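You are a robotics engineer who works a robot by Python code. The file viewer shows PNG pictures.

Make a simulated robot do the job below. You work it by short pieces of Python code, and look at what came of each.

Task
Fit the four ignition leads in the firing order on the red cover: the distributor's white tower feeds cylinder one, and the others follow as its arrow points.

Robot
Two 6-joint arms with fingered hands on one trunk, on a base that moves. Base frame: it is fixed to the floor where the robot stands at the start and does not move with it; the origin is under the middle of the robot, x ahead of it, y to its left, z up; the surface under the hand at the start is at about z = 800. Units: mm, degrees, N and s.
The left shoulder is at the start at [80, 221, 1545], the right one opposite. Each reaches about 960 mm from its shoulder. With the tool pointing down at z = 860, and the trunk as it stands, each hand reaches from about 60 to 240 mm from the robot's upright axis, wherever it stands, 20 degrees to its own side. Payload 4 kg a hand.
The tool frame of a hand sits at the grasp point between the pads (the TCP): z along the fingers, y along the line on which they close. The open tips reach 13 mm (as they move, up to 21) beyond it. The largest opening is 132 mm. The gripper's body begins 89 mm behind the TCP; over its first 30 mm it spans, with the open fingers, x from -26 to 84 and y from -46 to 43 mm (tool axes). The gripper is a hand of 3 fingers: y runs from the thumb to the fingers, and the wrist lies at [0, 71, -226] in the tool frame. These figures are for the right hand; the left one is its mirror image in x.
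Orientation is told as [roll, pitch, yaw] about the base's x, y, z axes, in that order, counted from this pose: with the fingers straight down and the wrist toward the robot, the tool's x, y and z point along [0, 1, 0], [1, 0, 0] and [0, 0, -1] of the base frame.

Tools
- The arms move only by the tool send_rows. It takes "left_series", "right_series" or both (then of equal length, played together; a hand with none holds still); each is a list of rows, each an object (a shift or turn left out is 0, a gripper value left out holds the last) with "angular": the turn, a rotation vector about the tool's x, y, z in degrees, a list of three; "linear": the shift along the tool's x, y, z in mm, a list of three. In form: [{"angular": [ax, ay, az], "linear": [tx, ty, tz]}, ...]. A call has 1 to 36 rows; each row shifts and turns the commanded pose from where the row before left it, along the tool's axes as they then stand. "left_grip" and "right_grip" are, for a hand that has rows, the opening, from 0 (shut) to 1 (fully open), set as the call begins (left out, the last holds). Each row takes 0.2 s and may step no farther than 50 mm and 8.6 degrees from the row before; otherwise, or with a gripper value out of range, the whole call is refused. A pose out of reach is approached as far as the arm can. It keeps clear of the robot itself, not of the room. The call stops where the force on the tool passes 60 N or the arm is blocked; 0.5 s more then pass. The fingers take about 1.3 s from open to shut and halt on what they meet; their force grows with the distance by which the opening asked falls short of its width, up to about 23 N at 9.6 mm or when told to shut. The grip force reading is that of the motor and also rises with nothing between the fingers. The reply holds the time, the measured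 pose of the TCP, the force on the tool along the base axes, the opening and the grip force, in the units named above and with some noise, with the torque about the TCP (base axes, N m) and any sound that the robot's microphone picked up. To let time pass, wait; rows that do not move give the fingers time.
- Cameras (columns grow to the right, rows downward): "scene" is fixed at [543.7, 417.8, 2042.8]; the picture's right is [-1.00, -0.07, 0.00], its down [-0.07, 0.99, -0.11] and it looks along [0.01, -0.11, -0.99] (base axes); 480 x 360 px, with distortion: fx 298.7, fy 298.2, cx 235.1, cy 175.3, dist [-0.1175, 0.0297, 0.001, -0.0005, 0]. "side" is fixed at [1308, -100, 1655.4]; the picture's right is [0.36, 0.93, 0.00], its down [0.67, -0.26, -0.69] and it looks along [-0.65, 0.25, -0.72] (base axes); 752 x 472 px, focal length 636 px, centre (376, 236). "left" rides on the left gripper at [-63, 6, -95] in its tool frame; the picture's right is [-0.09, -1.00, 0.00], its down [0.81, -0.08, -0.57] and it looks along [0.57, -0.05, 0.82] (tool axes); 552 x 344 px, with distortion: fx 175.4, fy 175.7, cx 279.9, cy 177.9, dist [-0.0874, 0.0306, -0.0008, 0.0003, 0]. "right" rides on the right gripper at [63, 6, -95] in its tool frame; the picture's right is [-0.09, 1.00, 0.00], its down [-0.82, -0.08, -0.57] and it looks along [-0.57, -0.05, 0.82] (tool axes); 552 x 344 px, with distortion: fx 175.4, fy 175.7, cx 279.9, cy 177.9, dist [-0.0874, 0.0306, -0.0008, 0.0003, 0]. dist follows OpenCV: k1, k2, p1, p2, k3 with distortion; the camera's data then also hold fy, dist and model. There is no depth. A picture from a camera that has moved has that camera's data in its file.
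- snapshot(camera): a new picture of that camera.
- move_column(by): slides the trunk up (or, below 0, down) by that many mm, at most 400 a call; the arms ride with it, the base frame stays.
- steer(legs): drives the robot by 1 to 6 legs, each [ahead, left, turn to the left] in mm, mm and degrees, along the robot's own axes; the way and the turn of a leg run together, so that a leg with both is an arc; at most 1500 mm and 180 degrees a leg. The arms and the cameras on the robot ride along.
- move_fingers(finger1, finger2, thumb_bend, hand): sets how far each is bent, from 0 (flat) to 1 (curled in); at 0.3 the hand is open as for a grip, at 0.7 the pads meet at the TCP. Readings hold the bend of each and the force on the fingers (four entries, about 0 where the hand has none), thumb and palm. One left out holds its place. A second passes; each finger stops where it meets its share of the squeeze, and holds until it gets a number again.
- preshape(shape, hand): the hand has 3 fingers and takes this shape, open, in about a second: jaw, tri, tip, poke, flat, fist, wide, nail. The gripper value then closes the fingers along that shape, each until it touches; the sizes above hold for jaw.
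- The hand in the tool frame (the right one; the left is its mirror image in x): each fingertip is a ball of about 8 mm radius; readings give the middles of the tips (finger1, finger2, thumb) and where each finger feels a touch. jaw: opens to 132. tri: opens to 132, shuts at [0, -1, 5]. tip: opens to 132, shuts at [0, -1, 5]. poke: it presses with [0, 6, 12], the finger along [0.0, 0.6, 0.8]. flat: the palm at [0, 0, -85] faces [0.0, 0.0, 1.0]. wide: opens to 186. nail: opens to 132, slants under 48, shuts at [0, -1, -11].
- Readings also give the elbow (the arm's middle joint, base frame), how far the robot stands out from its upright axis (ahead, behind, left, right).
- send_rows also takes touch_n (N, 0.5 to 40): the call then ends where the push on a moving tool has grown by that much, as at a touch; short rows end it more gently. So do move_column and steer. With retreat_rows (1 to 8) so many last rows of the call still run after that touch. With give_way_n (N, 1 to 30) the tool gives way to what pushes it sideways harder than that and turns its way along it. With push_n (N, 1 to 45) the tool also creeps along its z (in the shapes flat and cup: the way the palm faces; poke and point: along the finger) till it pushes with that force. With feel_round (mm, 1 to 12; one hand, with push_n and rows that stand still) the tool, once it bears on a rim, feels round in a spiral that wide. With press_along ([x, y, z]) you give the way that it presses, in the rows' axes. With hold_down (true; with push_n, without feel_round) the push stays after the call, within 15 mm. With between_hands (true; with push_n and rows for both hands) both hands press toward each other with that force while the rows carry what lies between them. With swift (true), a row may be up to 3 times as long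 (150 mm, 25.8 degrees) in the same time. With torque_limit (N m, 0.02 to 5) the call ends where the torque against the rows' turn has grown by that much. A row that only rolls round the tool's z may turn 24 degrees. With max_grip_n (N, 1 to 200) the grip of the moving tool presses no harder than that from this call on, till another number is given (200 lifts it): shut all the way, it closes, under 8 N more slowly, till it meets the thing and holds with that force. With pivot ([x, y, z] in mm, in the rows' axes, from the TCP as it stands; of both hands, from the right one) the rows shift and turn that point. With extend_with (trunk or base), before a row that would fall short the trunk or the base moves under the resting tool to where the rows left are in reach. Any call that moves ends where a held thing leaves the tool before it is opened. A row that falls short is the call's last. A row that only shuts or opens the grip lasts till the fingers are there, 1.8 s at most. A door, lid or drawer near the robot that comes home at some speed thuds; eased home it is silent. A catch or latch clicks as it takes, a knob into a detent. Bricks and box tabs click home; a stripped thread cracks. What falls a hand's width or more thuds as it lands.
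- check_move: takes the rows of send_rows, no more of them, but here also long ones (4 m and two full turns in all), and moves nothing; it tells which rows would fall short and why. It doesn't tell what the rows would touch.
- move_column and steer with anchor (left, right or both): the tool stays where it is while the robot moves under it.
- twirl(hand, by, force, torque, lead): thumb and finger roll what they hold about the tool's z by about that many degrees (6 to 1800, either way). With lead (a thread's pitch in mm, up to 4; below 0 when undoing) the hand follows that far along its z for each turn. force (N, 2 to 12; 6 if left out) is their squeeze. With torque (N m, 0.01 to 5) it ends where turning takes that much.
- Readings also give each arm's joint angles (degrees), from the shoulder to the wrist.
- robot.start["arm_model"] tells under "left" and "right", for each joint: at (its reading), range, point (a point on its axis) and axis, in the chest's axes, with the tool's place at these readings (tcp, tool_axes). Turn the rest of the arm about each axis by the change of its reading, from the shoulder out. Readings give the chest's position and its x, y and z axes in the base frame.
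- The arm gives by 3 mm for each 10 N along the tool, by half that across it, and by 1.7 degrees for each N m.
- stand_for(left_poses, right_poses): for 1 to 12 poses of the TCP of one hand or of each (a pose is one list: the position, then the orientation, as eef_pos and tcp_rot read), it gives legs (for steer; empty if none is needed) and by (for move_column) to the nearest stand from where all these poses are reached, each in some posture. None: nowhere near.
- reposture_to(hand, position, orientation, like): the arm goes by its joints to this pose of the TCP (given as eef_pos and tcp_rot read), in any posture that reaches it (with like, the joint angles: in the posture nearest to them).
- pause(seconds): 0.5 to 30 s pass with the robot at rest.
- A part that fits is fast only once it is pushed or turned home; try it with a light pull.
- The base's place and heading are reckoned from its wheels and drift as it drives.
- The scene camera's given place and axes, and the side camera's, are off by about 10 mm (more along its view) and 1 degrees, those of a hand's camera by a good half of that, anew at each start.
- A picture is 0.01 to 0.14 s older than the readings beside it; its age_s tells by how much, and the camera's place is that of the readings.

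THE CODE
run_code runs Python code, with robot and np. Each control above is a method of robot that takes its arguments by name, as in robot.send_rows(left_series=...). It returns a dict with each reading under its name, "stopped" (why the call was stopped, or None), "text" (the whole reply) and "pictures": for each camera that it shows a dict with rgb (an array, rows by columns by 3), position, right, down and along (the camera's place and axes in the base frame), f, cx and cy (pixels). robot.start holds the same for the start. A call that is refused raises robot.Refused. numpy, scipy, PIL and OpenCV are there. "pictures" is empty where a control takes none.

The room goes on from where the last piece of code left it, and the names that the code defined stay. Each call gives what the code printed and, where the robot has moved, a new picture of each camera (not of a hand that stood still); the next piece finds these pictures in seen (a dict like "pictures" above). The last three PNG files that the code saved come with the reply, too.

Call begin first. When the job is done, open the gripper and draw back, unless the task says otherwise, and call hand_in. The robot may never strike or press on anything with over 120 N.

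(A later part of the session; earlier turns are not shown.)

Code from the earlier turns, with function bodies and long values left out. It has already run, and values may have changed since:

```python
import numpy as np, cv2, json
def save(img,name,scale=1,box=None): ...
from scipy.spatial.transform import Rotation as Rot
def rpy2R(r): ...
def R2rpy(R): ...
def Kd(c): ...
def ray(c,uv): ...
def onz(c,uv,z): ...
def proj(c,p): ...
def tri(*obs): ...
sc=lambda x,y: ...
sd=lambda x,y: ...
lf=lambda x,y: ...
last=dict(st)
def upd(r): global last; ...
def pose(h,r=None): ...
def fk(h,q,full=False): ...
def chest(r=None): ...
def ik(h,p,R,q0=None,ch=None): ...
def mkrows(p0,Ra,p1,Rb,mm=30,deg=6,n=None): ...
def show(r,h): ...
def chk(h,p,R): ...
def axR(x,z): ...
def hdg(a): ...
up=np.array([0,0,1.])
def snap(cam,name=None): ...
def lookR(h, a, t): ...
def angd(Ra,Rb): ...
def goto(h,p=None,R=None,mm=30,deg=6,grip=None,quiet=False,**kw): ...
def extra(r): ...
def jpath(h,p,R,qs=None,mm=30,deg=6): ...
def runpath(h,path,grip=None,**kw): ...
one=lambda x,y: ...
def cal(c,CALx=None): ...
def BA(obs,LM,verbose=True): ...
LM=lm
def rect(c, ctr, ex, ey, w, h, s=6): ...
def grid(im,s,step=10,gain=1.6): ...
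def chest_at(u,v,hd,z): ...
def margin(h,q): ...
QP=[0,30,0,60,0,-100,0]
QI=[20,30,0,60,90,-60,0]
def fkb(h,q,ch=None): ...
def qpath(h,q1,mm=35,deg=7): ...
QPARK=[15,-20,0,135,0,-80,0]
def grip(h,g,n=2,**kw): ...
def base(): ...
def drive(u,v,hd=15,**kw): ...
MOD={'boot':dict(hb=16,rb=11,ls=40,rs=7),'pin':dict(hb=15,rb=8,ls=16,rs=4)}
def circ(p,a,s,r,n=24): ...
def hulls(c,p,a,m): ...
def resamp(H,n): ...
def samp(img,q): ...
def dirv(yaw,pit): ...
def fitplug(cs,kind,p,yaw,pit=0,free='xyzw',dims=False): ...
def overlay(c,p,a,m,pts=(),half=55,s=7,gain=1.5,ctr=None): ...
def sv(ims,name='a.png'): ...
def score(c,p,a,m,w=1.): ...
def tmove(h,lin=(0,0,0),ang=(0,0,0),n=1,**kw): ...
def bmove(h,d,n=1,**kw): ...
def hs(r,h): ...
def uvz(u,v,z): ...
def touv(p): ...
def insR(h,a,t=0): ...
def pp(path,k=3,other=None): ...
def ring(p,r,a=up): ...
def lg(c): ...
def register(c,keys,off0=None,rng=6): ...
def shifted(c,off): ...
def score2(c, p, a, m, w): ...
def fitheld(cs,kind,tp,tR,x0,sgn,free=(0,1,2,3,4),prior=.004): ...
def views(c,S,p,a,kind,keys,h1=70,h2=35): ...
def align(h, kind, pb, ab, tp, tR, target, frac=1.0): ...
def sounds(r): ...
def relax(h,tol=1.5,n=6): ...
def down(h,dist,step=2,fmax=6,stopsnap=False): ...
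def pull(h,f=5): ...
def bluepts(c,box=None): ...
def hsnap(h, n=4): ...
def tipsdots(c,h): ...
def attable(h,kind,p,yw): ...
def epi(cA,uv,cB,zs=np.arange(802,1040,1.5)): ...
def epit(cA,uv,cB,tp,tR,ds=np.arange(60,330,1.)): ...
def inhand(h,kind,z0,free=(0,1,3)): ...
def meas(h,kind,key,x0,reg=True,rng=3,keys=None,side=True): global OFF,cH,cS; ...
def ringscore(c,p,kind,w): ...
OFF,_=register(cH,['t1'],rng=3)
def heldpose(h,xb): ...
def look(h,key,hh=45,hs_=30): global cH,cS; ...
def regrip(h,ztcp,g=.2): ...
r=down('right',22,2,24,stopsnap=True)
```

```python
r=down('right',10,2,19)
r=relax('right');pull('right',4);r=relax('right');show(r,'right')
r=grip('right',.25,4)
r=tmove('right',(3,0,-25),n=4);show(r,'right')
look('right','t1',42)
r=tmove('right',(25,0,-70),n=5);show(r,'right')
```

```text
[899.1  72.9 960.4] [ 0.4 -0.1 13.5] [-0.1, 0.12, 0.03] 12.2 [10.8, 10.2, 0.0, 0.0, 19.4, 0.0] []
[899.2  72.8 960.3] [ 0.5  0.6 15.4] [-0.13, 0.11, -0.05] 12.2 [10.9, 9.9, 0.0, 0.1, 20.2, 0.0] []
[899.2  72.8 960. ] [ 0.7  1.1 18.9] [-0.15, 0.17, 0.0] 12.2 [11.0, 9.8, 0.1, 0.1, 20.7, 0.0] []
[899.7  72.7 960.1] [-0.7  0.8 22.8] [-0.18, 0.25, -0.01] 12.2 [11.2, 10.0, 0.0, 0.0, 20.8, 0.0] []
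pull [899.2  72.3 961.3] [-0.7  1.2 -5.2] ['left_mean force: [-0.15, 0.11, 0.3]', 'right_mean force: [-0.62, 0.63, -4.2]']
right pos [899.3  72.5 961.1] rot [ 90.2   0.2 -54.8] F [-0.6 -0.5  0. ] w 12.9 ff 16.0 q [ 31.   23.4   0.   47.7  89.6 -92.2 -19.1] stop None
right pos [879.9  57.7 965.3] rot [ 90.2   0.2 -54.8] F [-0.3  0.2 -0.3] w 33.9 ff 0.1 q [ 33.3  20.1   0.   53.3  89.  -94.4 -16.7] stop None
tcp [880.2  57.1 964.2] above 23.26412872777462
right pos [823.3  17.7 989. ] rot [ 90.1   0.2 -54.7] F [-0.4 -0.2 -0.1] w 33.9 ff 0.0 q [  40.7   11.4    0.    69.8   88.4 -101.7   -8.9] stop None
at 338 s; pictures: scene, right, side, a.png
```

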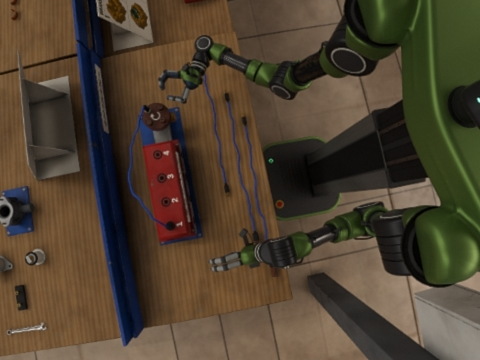

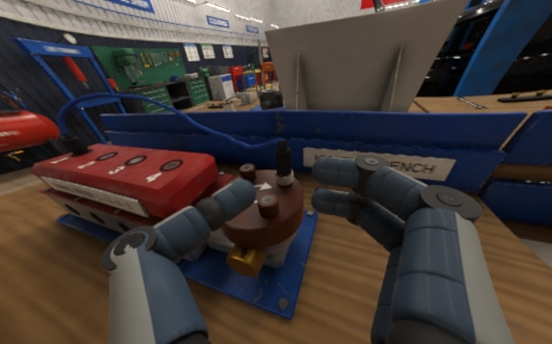

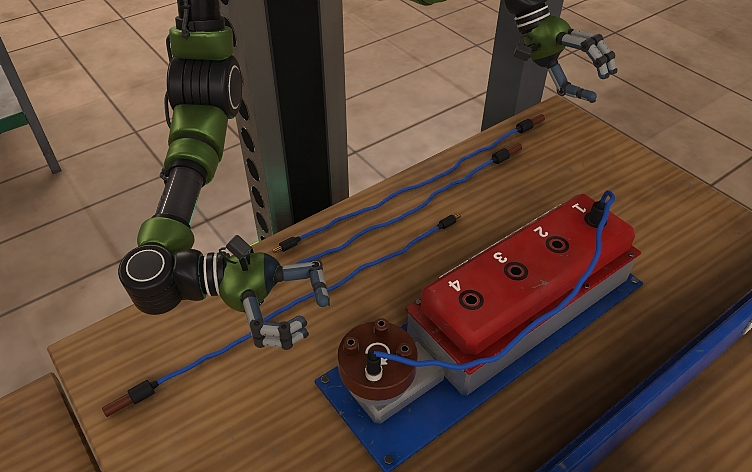

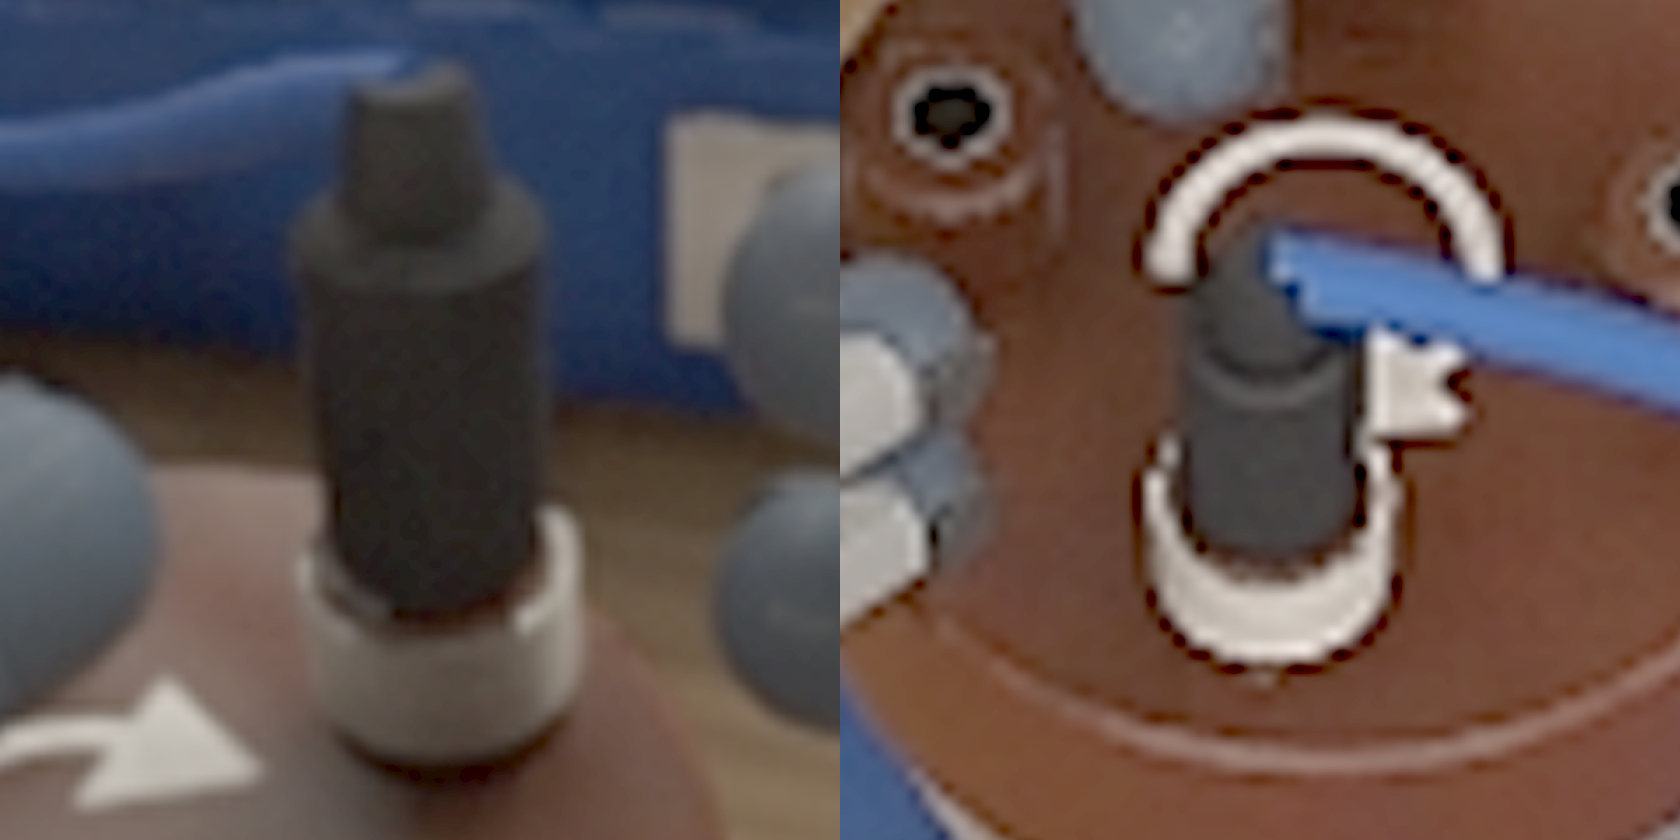

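```python
r=upd(robot.move_column(by=140));print(r['chest position'])
path=qpath('right',QPARK);pp(path);assert min(a[2] for a,_ in path)>1050
r=runpath('right',path)
Sn=cal(snap('side'))
pB,ywB,_,m,s=fitplug([Sn],'pin',onz(Sn,(447,222),808.5),105,free='xyw');print(pB,touv(pB),ywB,s)
sv([overlay(Sn,pB,dirv(ywB,0),m,half=30,s=12)])
for u in(200,):
  for v in[-140,-80,-20,40]:
    for z in[1400,1440,1520,1550]:
        ch=chest_at(u,v,15,z);o=[]
        for p,R,q0 in[(pB+[0,0,-10],rpy2R([0,0,ywB-90]),QP),(LM['t2']+[0,0,15],insR('left',-15),QI),(LM['t2']+[0,0,80],insR('left',-15),QI)]:
            q,e=ik('left',p,R,q0,ch);o.append(f'{margin("left",q):.0f}/{e:.0f}')
        print(u,v,z,o,q)
```

```text
[150.9, 223.1, 1579.2]
  uvz [ 798.4 -195.2 1127.1] x [ -0.2  -0.3 100. ] z [81.6 57.8  0.3] 
  uvz [ 786.6 -147.2 1088.6] x [ 2.9 34.  94. ] z [ 78.9  57.  -23. ] 
  uvz [ 766.9 -129.1 1071.8] x [ 1.  64.1 76.8] z [ 79.8  45.8 -39.2] 
  uvz [ 743.7 -133.7 1086.4] x [-2.  85.8 51.3] z [ 84.8  28.7 -44.6] 
  uvz [ 717.1 -150.4 1136.8] x [-2.1 97.5 22. ] z [ 91.9  10.5 -38. ] 
  uvz [ 691.9 -164.7 1198.4] x [  1.5 100.    0.2] z [ 96.6  -1.4 -25.7] 
  uvz [ 691.9 -164.7 1198.4] x [  1.5 100.    0.2] z [ 96.6  -1.4 -25.7] 
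right pos [ 711.1   19.9 1199.4] rot [  0.  -75.   -0.9] F [ 0.3 -0.8  0.5] w 33.9 ff 0.1 q [ 15.5 -20.4   0.  136.    0.2 -80.6  -0.4] stop None
[569.4 342.1 808.5] [638.6 183.1 808.5] 105.12840114326943 0.6049464665684845
200 -140 1400 ['0/82', '48/0', '48/0'] [ -2.8   8.    0.   85.9  88.3 -67.3   4.4]
200 -140 1440 ['0/51', '47/0', '48/0'] [ -2.8   8.6   0.   78.4  91.2 -67.2  -3. ]
200 -140 1520 ['4/0', '16/0', '45/0'] [ -2.8  12.8   0.   58.8  97.5 -68.4 -19.6]
200 -140 1550 ['11/0', '-2/13', '35/0'] [ -2.8  16.    0.   48.5 100.2 -69.5 -27.1]
200 -80 1400 ['0/88', '55/0', '56/0'] [-10.6   9.1   0.   84.5  87.8 -59.4   4.4]
200 -80 1440 ['0/58', '47/0', '56/0'] [-10.6   9.8   0.   76.9  91.9 -59.4  -3.6]
200 -80 1520 ['2/0', '11/0', '43/0'] [-10.6  14.2   0.   56.9 100.8 -61.2 -21.5]
200 -80 1550 ['9/0', '-2/16', '32/0'] [-10.6  17.6   0.   46.2 104.6 -62.8 -29.5]
200 -20 1400 ['0/89', '54/0', '63/0'] [-18.1  11.5   0.   81.4  87.7 -52.    3.9]
200 -20 1440 ['0/59', '43/0', '60/0'] [-18.1  12.3   0.   73.6  93.2 -52.   -5. ]
200 -20 1520 ['2/0', '-2/4', '39/0'] [-18.1  17.2   0.   52.6 105.1 -54.6 -24.9]
200 -20 1550 ['9/0', '-2/24', '27/0'] [-18.1  21.3   0.   40.5 110.3 -57.  -34.1]
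200 40 1400 ['0/85', '48/0', '62/0'] [-24.9  15.1   0.   76.5  88.4 -45.1   2.4]
200 40 1440 ['0/54', '37/0', '54/0'] [-24.9  16.1   0.   68.3  95.5 -45.3  -7.6]
200 40 1520 ['3/0', '-2/16', '31/0'] [-25.   22.1   0.   45.  111.2 -49.4 -30.5]
200 40 1550 ['10/0', '-2/36', '15/0'] [-25.   28.3   0.   28.6 118.6 -53.7 -42.4]
at 344 s; pictures: scene, right, left, side, a.png
```

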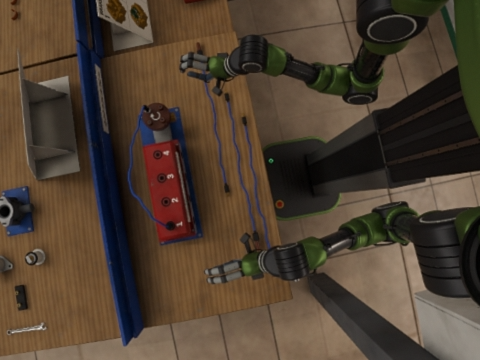

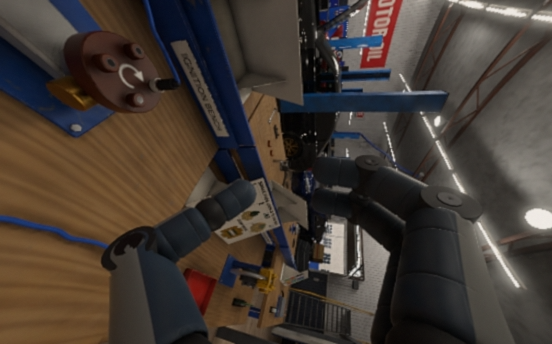

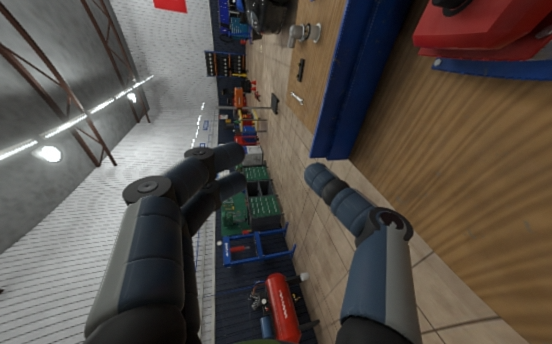

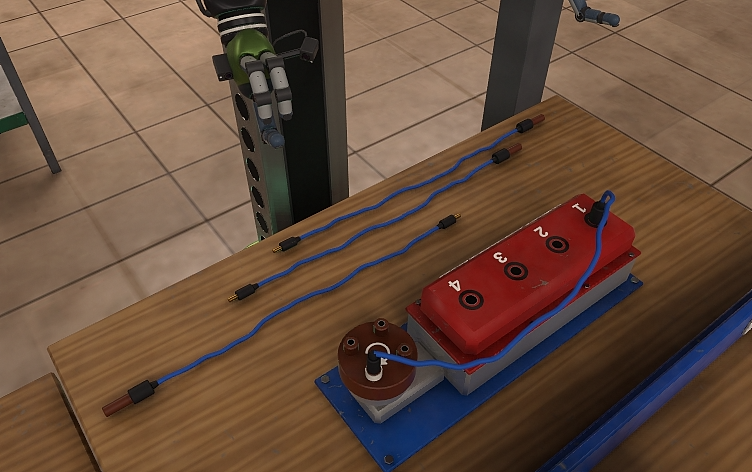

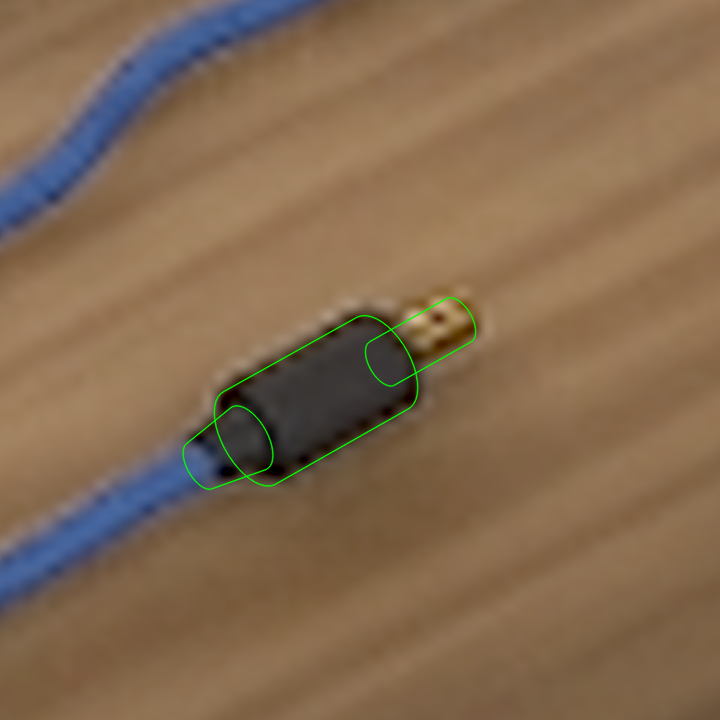

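```python
r=drive(195,-60)
def pickR(h,yw,tilt=0):
    R=rpy2R([0,0,yw-90 if h=='left' else yw+90])
    return R@Rot.from_euler('x',-tilt,degrees=True).as_matrix()
def findplug(c,kind,p,yw,rng=12):
    m=MOD[kind];best=[]
    for dx in np.arange(-rng,rng+.1,3):
        for dy in np.arange(-rng,rng+.1,3):
            best.append((score(c,p+[dx,dy,0],dirv(yw,0),m,2.5),dx,dy))
    best.sort(reverse=True);res=[fitplug([c],kind,p+[b[1],b[2],0],yw,free='xyw') for b in best[:3]]
    return max(res,key=lambda x:x[4])
def prepick(h,kind,p,yw,shape,g,dz=58):
    R=pickR(h,yw,6)
    path,q,e=jpath(h,p+[0,0,dz]-R[:,1]*6,R,qs=[0,20,0,55,0,-100,0],mm=25,deg=6);print(R2rpy(R),q,e);pp(path)
    assert e<1 and min(a[2] for a,_ in path)>840 and max(touv(a)[0] for a,_ in path if a[2]<1040)<735
    upd(robot.preshape(shape=shape,hand=h))
    r=runpath(h,path,grip=g,max_grip_n=200);assert not r['miss']
    c=hsnap(h);p,yw,pt,m,s=findplug(c,kind,p,yw);print('found',p,touv(p),yw,s)
    sv([overlay(c,p,dirv(yw,0),m,pts=tipsdots(c,h),half=70,s=6,gain=1.9)])
    return p,yw
p,yw=prepick('left','pin',pB,ywB,'nail',.22)
```

```text
base [206.8 -16.5  13.9] uv 195 -69 None []
[ 0.  -6.  15.1] [   6.5    6.9    0.    69.5   -2.9 -110.5   -5.7] 3.004333351470734e-13
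  uvz [ 707.7  174.2 1198.3] x [-32.8  94.5   0.4] z [ 91.3  31.9 -25.4] 
  uvz [ 716.8  177.1 1127.7] x [-32.2  94.7   1.9] z [ 85.7  30.  -41.8] 
  uvz [ 717.3  179.8 1056.8] x [-31.1  95.    2.9] z [ 76.5  26.8 -58.5] 
  uvz [706.7 182.  985.9] x [-29.6  95.5   3.3] z [ 62.4  21.9 -75. ] 
  uvz [680.5 183.4 918.3] x [-27.7  96.1   2.6] z [ 41.1  14.3 -90.1] 
  uvz [638.2 183.2 869.5] x [-26.2  96.5   0.3] z [ 13.5   4.  -99. ] 
  uvz [632.6 183.1 865.8] x [-26.1  96.5  -0. ] z [ 10.1   2.7 -99.5] 
left pos [563.2 345.3 864.7] rot [-0.1 -6.  15.3] F [-0.1  0.7 -0.8] w 29.1 ff 0.1 q [   6.4    5.7    0.    71.9   -2.9 -111.3   -5.3] stop None
found [571.5 342.9 808.5] [640.8 183.3 808.5] 103.00123523939975 0.5204479443276948
at 350 s; pictures: scene, right, left, side, a.png
```

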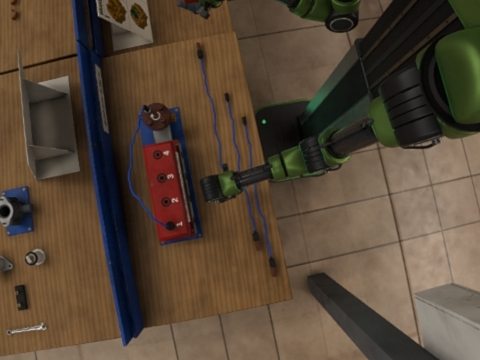

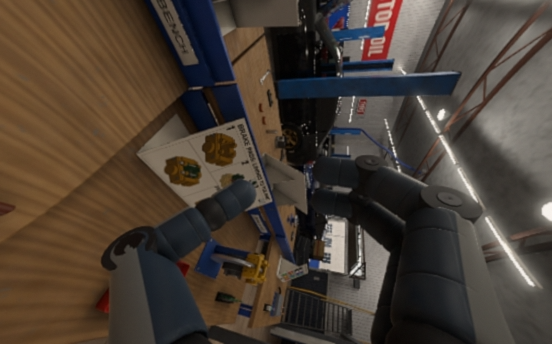

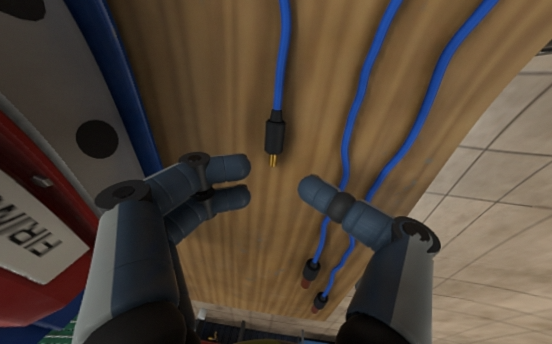

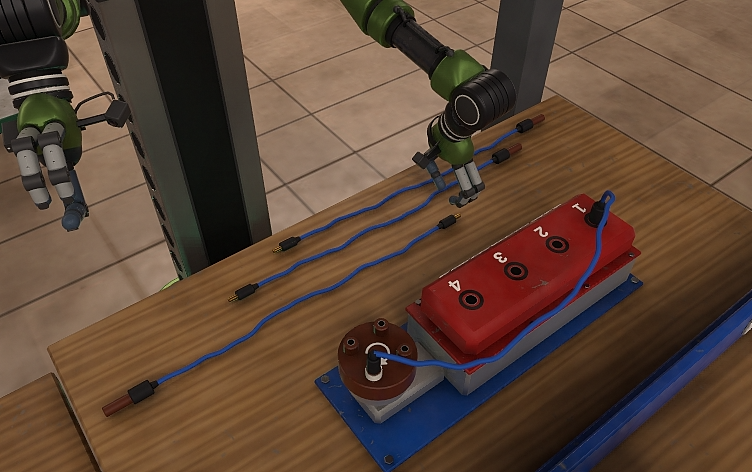

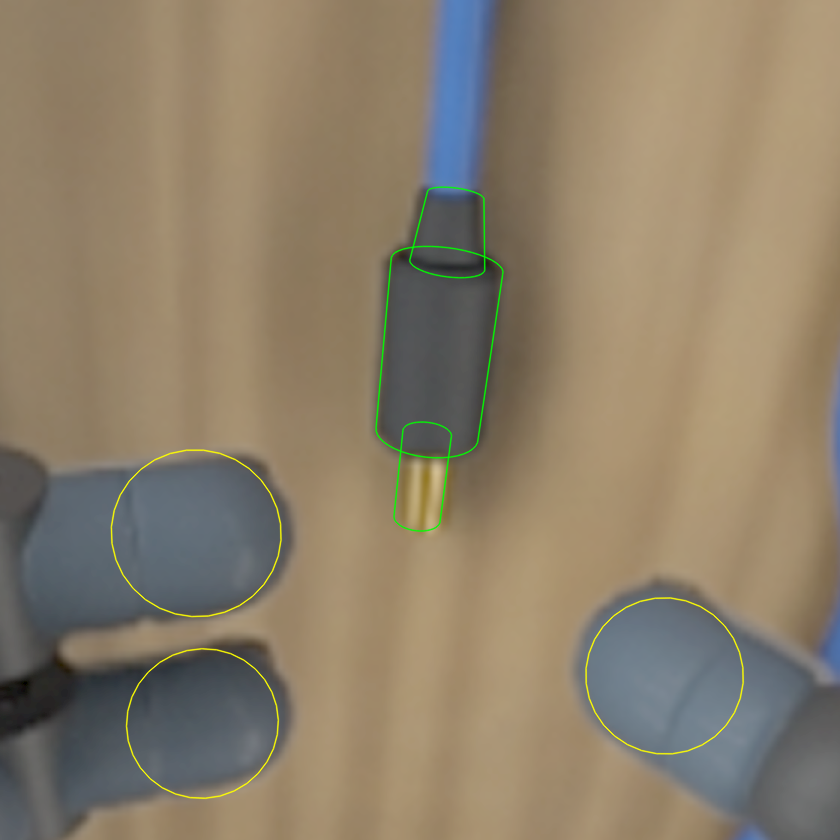

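```python
def descend(h,kind,p,yw,col,zt,bias=0):
    if col:upd(robot.move_column(by=col))
    r=goto(h,[p[0],p[1],zt+22],pickR(h,yw),mm=6,deg=2);assert not r['miss']
    c=hsnap(h);p,yw,pt,m,s=fitplug([c],kind,p,yw,free='xyw');print(p,yw,s)
    Rp=pickR(h,yw);t=p-dirv(yw,0)*bias
    r=goto(h,[t[0],t[1],zt+9],Rp,mm=4,touch_n=3)
    if not r['stopped']:r=goto(h,[t[0],t[1],zt-6],Rp,mm=1.5,touch_n=3)
    hs(r,h)
    return attable(h,kind,p,yw)
p4,yw4=descend('left','pin',p,yw+1,-24,798,bias=.5)
```

```text
left pos [570.3 341.8 820.4] rot [-0.5 -0.1 13.9] F [-0.2  0.3 -0.2] w 29.1 ff 0.1 q [   5.3   13.1    0.    57.    -3.3 -109.8   -5.5] stop None
[570.8 342.2 808.5] 103.54227911676183 0.465689004874262
left pos [570.4 341.7 805.9] rot [ 0.   0.2 13.5] F [-0.5 -0.1 -0.9] w 29.1 ff 0.0 q [   5.    14.8    0.    52.1   -3.7 -107.    -5.2] stop None
left pos [571.8 343.7 798.2] rot [ 0.   0.2 13.5] F [-0.1  0.5  0.8] w 29.0 ff 0.1 q [   5.    16.2    0.    48.5   -3.6 -104.7   -5.1] stop stopped in row 9 (left hand): the force on the tool changed by as much as was asked; the commanded pose now lies on the row's line, as far along as the tool got
 w 29.0 ff [0.0, 0.0, 0.0, 0.1, 1.1, 0.1] tips [[-11.6, 23.0, -9.7], [11.3, 23.4, -11.4], [1.0, -22.9, -12.5]] [None, None, [0.0, -22.6, -0.7]]
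plug [570.8 342.4 808.5] 103.50718566887613 in tool [ -1.2  -1.5 -10.4] [100.  -0.  -0.] tcp [572.  343.9 798.1]
at 356 s; pictures: scene, right, left, side, a.png
```

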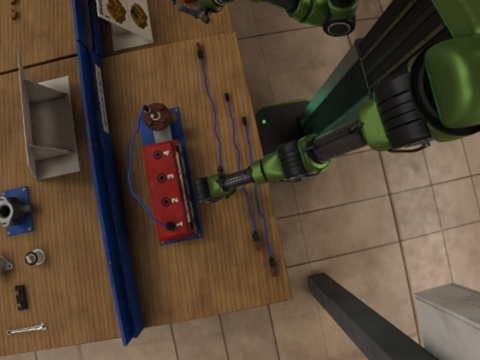

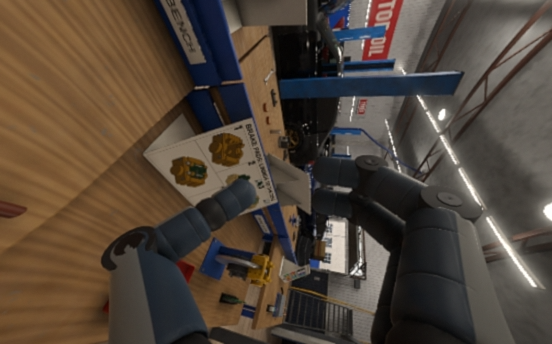

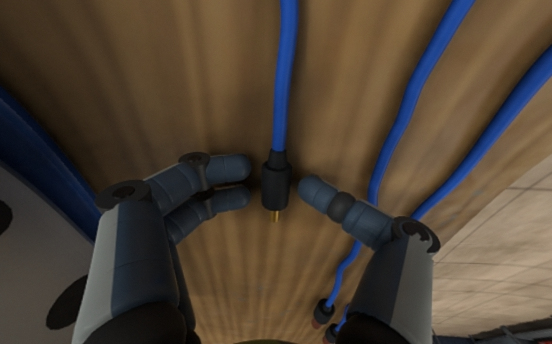

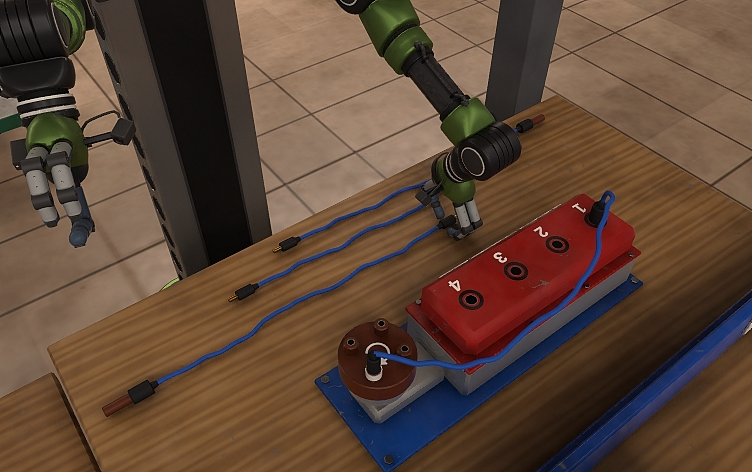

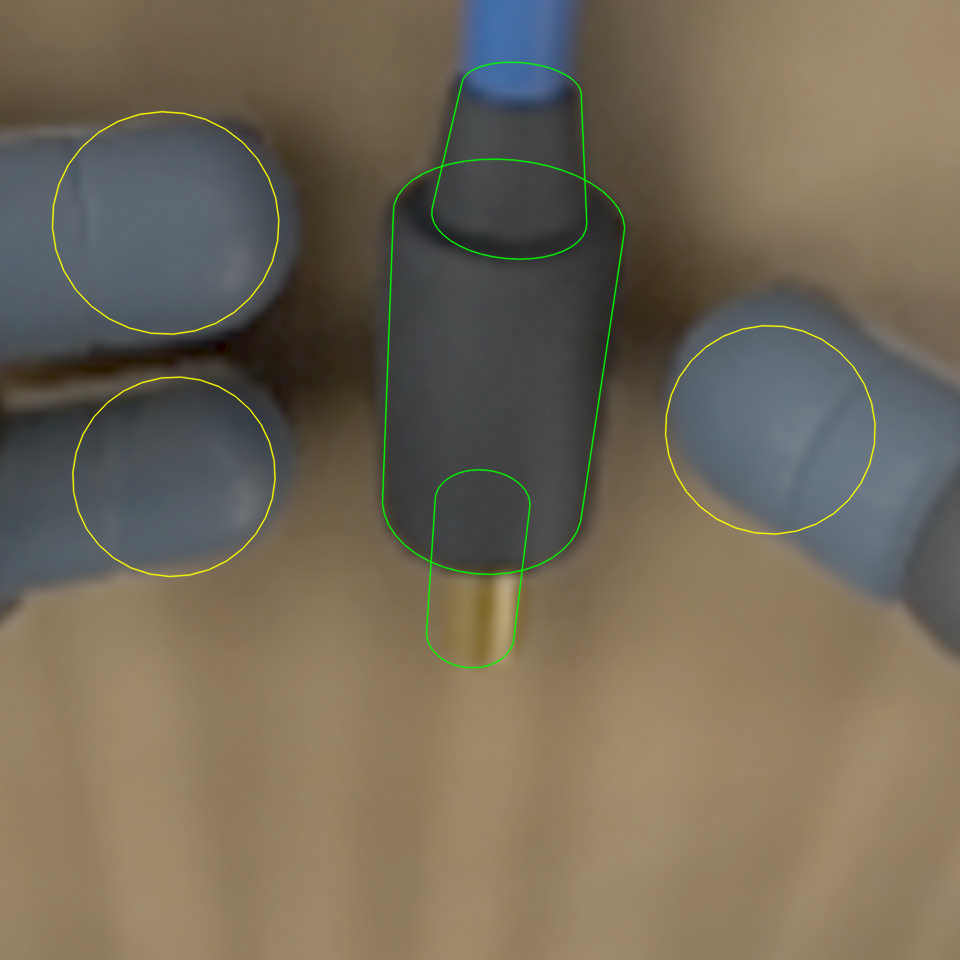

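```python
r=tmove('left',(-1.7,-1.3,-.7))
r=grip('left',0,6,max_grip_n=5,push_n=3);show(r,'left');hs(r,'left')
r=upd(robot.move_column(by=12));hs(r,'left')
r=grip('left',0,2,max_grip_n=12);upd(robot.pause(seconds=1));i1=inhand('left','pin',-10)
r=upd(robot.move_column(by=12));upd(robot.pause(seconds=2));i2=inhand('left','pin',-10);sv([i1,i2]);print(last['chest position'])
```

```text
left pos [569.7 341.4 797.5] rot [ 0.   0.2 13.5] F [ 0.5 -0.7  2.4] w 14.5 ff 4.8 q [   4.8   15.9    0.    48.7   -3.5 -104.6   -4.9] stop None
 w 14.5 ff [2.8, 2.4, 0.0, 0.0, 6.3, 0.0] tips [[-12.0, 15.5, -10.9], [12.2, 14.7, -10.2], [0.0, -14.7, -13.3]] [[-11.9, 9.1, -11.6], [10.0, 8.0, -12.0], [0.2, -8.7, -9.6]]
 w 14.3 ff [2.5, 2.1, 0.1, 0.0, 4.5, 0.0] tips [[-12.0, 15.5, -10.9], [12.2, 14.7, -10.2], [0.8, -16.3, -12.2]] [[-11.8, 10.2, -12.1], [10.3, 7.8, -12.1], [0.8, -8.8, -10.9]]
inhand [  1.1  -1.  -10.    1.2   0. ] w 12.5 [5.3, 5.0, 0.1, 0.1, 10.2, 0.0] [[-11.3, 13.5, -10.9], [12.3, 14.3, -11.3], [0.3, -14.5, -11.7]] [[-11.9, 8.0, -11.9], [10.6, 7.7, -11.3], [-0.3, -9.4, -9.8]]
inhand [  1.2  -1.  -10.    0.8   0. ] w 12.5 [5.2, 5.1, 0.1, 0.0, 10.2, 0.1] [[-11.3, 13.5, -10.9], [12.3, 14.3, -11.3], [0.3, -14.5, -11.7]] [[-11.9, 7.7, -12.5], [10.8, 8.0, -12.3], [0.0, -9.1, -11.0]]
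[207.0, -14.3, 1577.4]
at 364 s; pictures: scene, right, left, side, a.png
```

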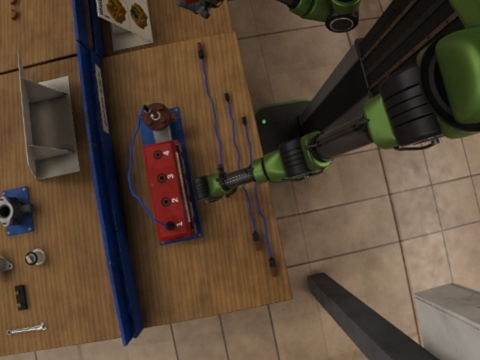

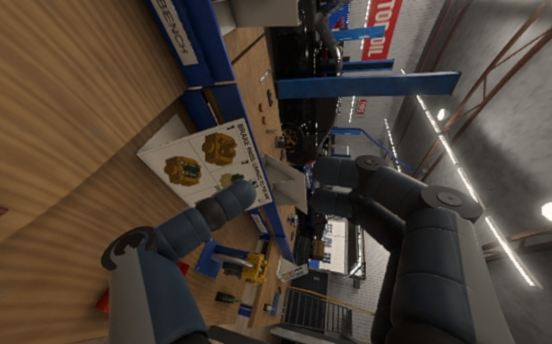

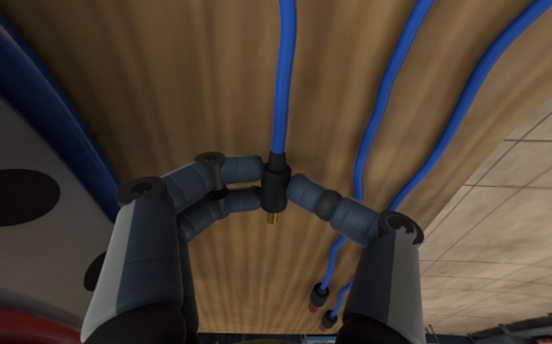

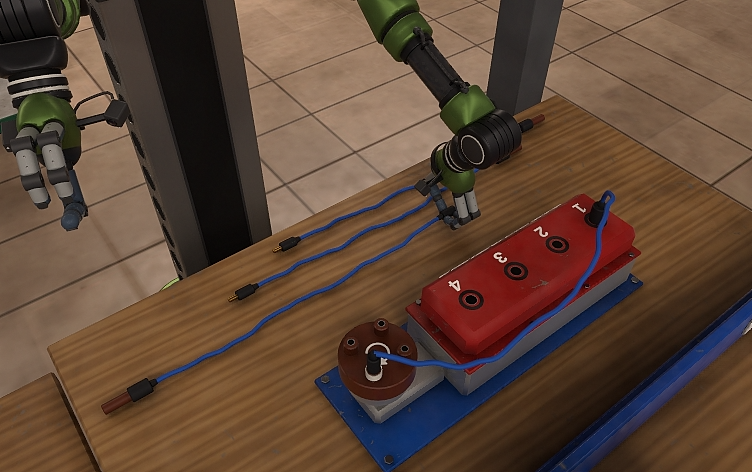

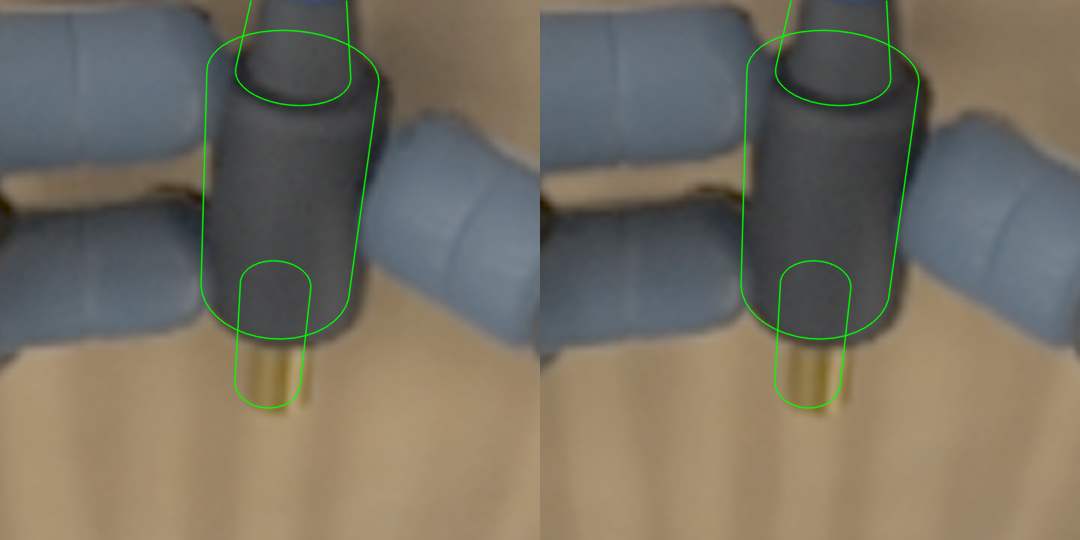

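```python
Bb=uvz(637,-412,811)
r=goto('left',uvz(640,180,850),[0,-5,14],mm=6)
path,q,e=jpath('left',uvz(680,120,1030),[0,-58,15],mm=10,deg=3);print(q,e);pp(path,5,Bb)
assert e<1 and min(a[2] for a,_ in path)>845 and max(touv(a)[0] for a,_ in path if a[2]<990)<740
r=runpath('left',path);assert not r['stopped']
i1=inhand('left','pin',-10)
path,q,e=jpath('left',uvz(760,30,1080),insR('left',-15),qs=QI,mm=10,deg=3.5);print(q,e);pp(path,4,Bb)
assert e<1 and min(a[2] for a,_ in path)>960 and max(touv(a)[0] for a,_ in path if a[2]<1010)<745
r=runpath('left',path);assert not r['stopped']
i2=inhand('left','pin',-10);sv([i1,i2])
```

```text
left pos [572.5 339.5 850.7] rot [ 0.2 -5.3 14. ] F [ 0.9 -0.4 -0.5] w 12.5 ff 11.6 q [   4.8    8.8    0.    65.    -3.1 -108.4   -4.7] stop None
[ -6.  -19.8   0.  115.6  -2.2 -78.1   7.2] 2.911059639636366e-13
  uvz [640.9 179.8 850.7] x [-24.2  97.    0.3] z [  8.9   2.6 -99.6] 593
  uvz [661.7 165.2 870.6] x [-24.1  97.    3.9] z [ 32.   11.7 -94. ] 581
  uvz [675.8 149.5 910.6] x [-24.9  96.7   4.8] z [ 52.5  17.7 -83.2] 572
  uvz [681.4 136.7 954.8] x [-25.6  96.6   3.7] z [ 66.6  20.4 -71.7] 569
  uvz [681.8 126.2 999.6] x [-25.9  96.6   1.7] z [ 76.7  21.6 -60.5] 572
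  uvz [ 679.9  120.  1030. ] x [-25.9  96.6  -0. ] z [ 81.9  21.9 -53. ] 577
left pos [ 625.3  292.5 1028.6] rot [  0.  -57.7  15.2] F [ 0.4 -0.7  0. ] w 12.6 ff 12.1 q [ -6.2 -20.3   0.  115.9  -2.3 -78.    7.6] stop None
inhand [  1.1  -1.1 -10.    2.1   0. ] w 12.6 [4.5, 5.5, 0.0, 0.1, 10.8, 0.1] [[-11.3, 13.5, -10.9], [12.3, 14.3, -11.3], [0.3, -14.5, -11.7]] [[-11.2, 8.4, -12.2], [11.3, 8.0, -12.5], [-0.7, -8.8, -11.6]]
[ 10.3  -4.7   0.   80.2  92.7 -79.6 -14.6] 5.0135867884775744e-12
  uvz [ 679.8  120.6 1029.5] x [-26.2  96.5   0. ] z [ 81.6  22.2 -53.4] 577
  uvz [ 679.9   91.3 1006.1] x [-23.9  95.4 -17.9] z [ 81.2   9.6 -57.5] 541
  uvz [681.9  58.7 991.6] x [-22.   89.6 -38.6] z [ 81.5  -4.8 -57.7] 506
  uvz [687.5  30.7 990. ] x [-20.4  78.9 -58. ] z [ 82.9 -17.6 -53.1] 480
  uvz [ 697.8   10.5 1000. ] x [-18.4  64.  -74.6] z [ 85.4 -27.2 -44.4] 467
  uvz [ 712.9    1.  1019. ] x [-15.1  45.9 -87.6] z [ 88.8 -32.7 -32.4] 469
  uvz [ 732.1    4.4 1044.1] x [-10.   25.9 -96.1] z [ 92.5 -33.2 -18.5] 487
  uvz [ 752.1   20.4 1070. ] x [ -3.2   7.1 -99.7] z [ 95.6 -28.8  -5.1] 517
  uvz [ 759.9   30.  1080. ] x [  -0.   -0. -100.] z [ 96.6 -25.9  -0. ] 532
left pos [ 726.7  224.6 1080.5] rot [-90.3  -0.2  74.9] F [ 0.1  0.1 -1. ] w 8.9 ff 12.7 q [ 10.3  -5.2   0.   80.7  92.8 -79.7 -15.1] stop None
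inhand [  2.5   0.4 -10.   -1.3   0. ] w 8.9 [0.0, 6.2, 0.0, 0.1, 6.5, 0.0] [[-11.8, 8.3, -12.9], [12.3, 14.3, -11.3], [-0.1, -11.9, -14.1]] [None, [8.0, 8.9, -8.9], [3.2, -8.4, -8.7]]
at 379 s; pictures: scene, left, side, a.png
```

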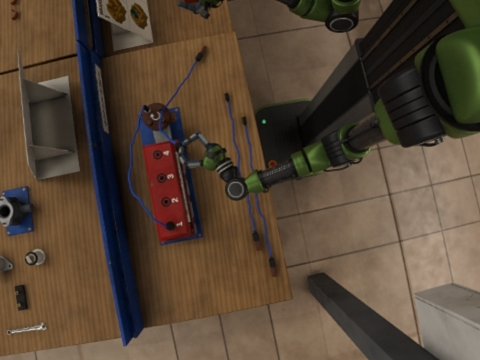

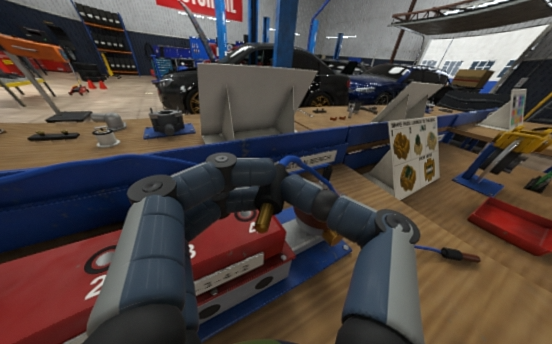

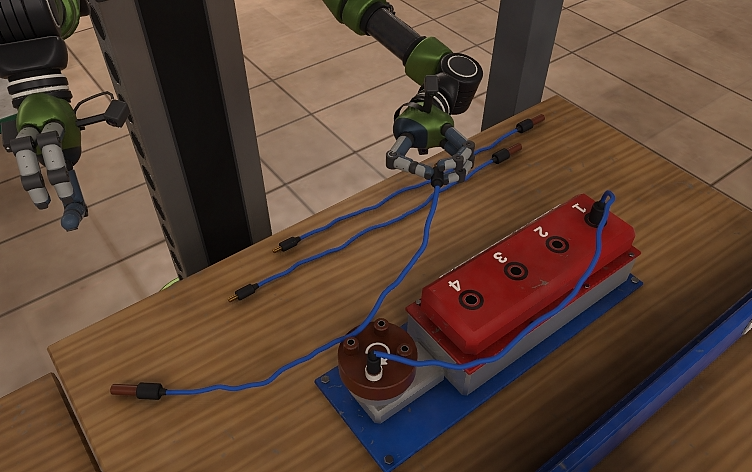

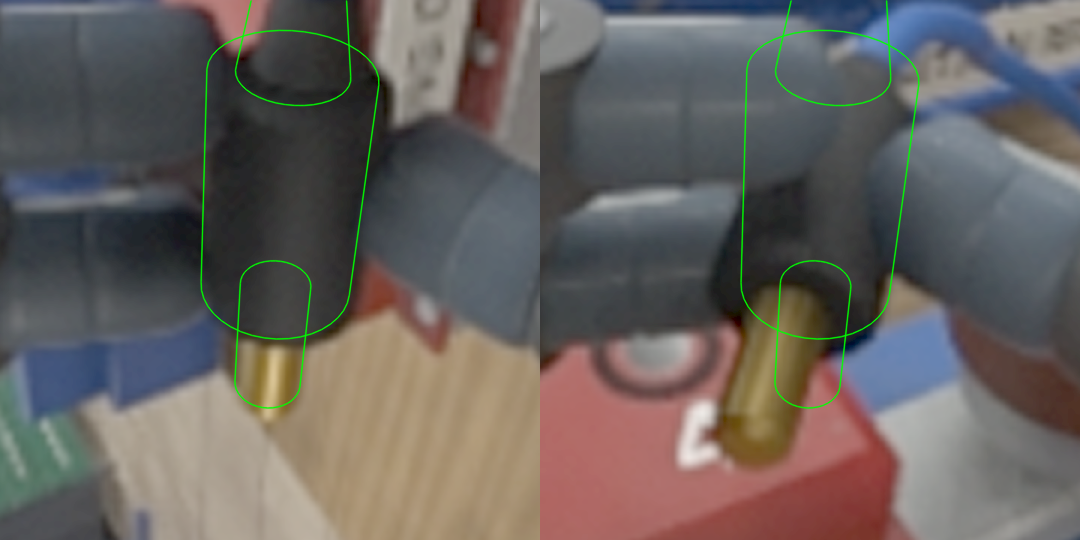

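```python
c=hsnap('left',1);save(c['rgb'],'a.png',6,(200,120,420,260))
path,q,e=jpath('left',uvz(680,120,1020),[0,-58,15],qs=[-6,-20,0,115,-2,-78,7],mm=10,deg=3.5)
r=runpath('left',path);hs(r,'left');assert not r['stopped']
c=hsnap('left',1);save(c['rgb'],'b.png',3)
```

```text
left pos [ 625.9  292.8 1021.8] rot [ -0.1 -57.9  15.1] F [-0.9  0.  -1.3] w 6.1 ff 11.7 q [ -6.  -20.1   0.  114.5  -2.2 -76.7   7.3] stop None
 w 6.1 ff [0.0, 9.4, 0.0, 0.0, 10.8, 0.1] tips [[-12.2, 6.8, -14.2], [12.3, 14.3, -11.3], [-0.8, -11.4, -11.8]] [None, [9.1, 8.8, -10.8], [1.7, -7.5, -10.3]]
at 386 s; pictures: scene, left, side, a.png, b.png
```

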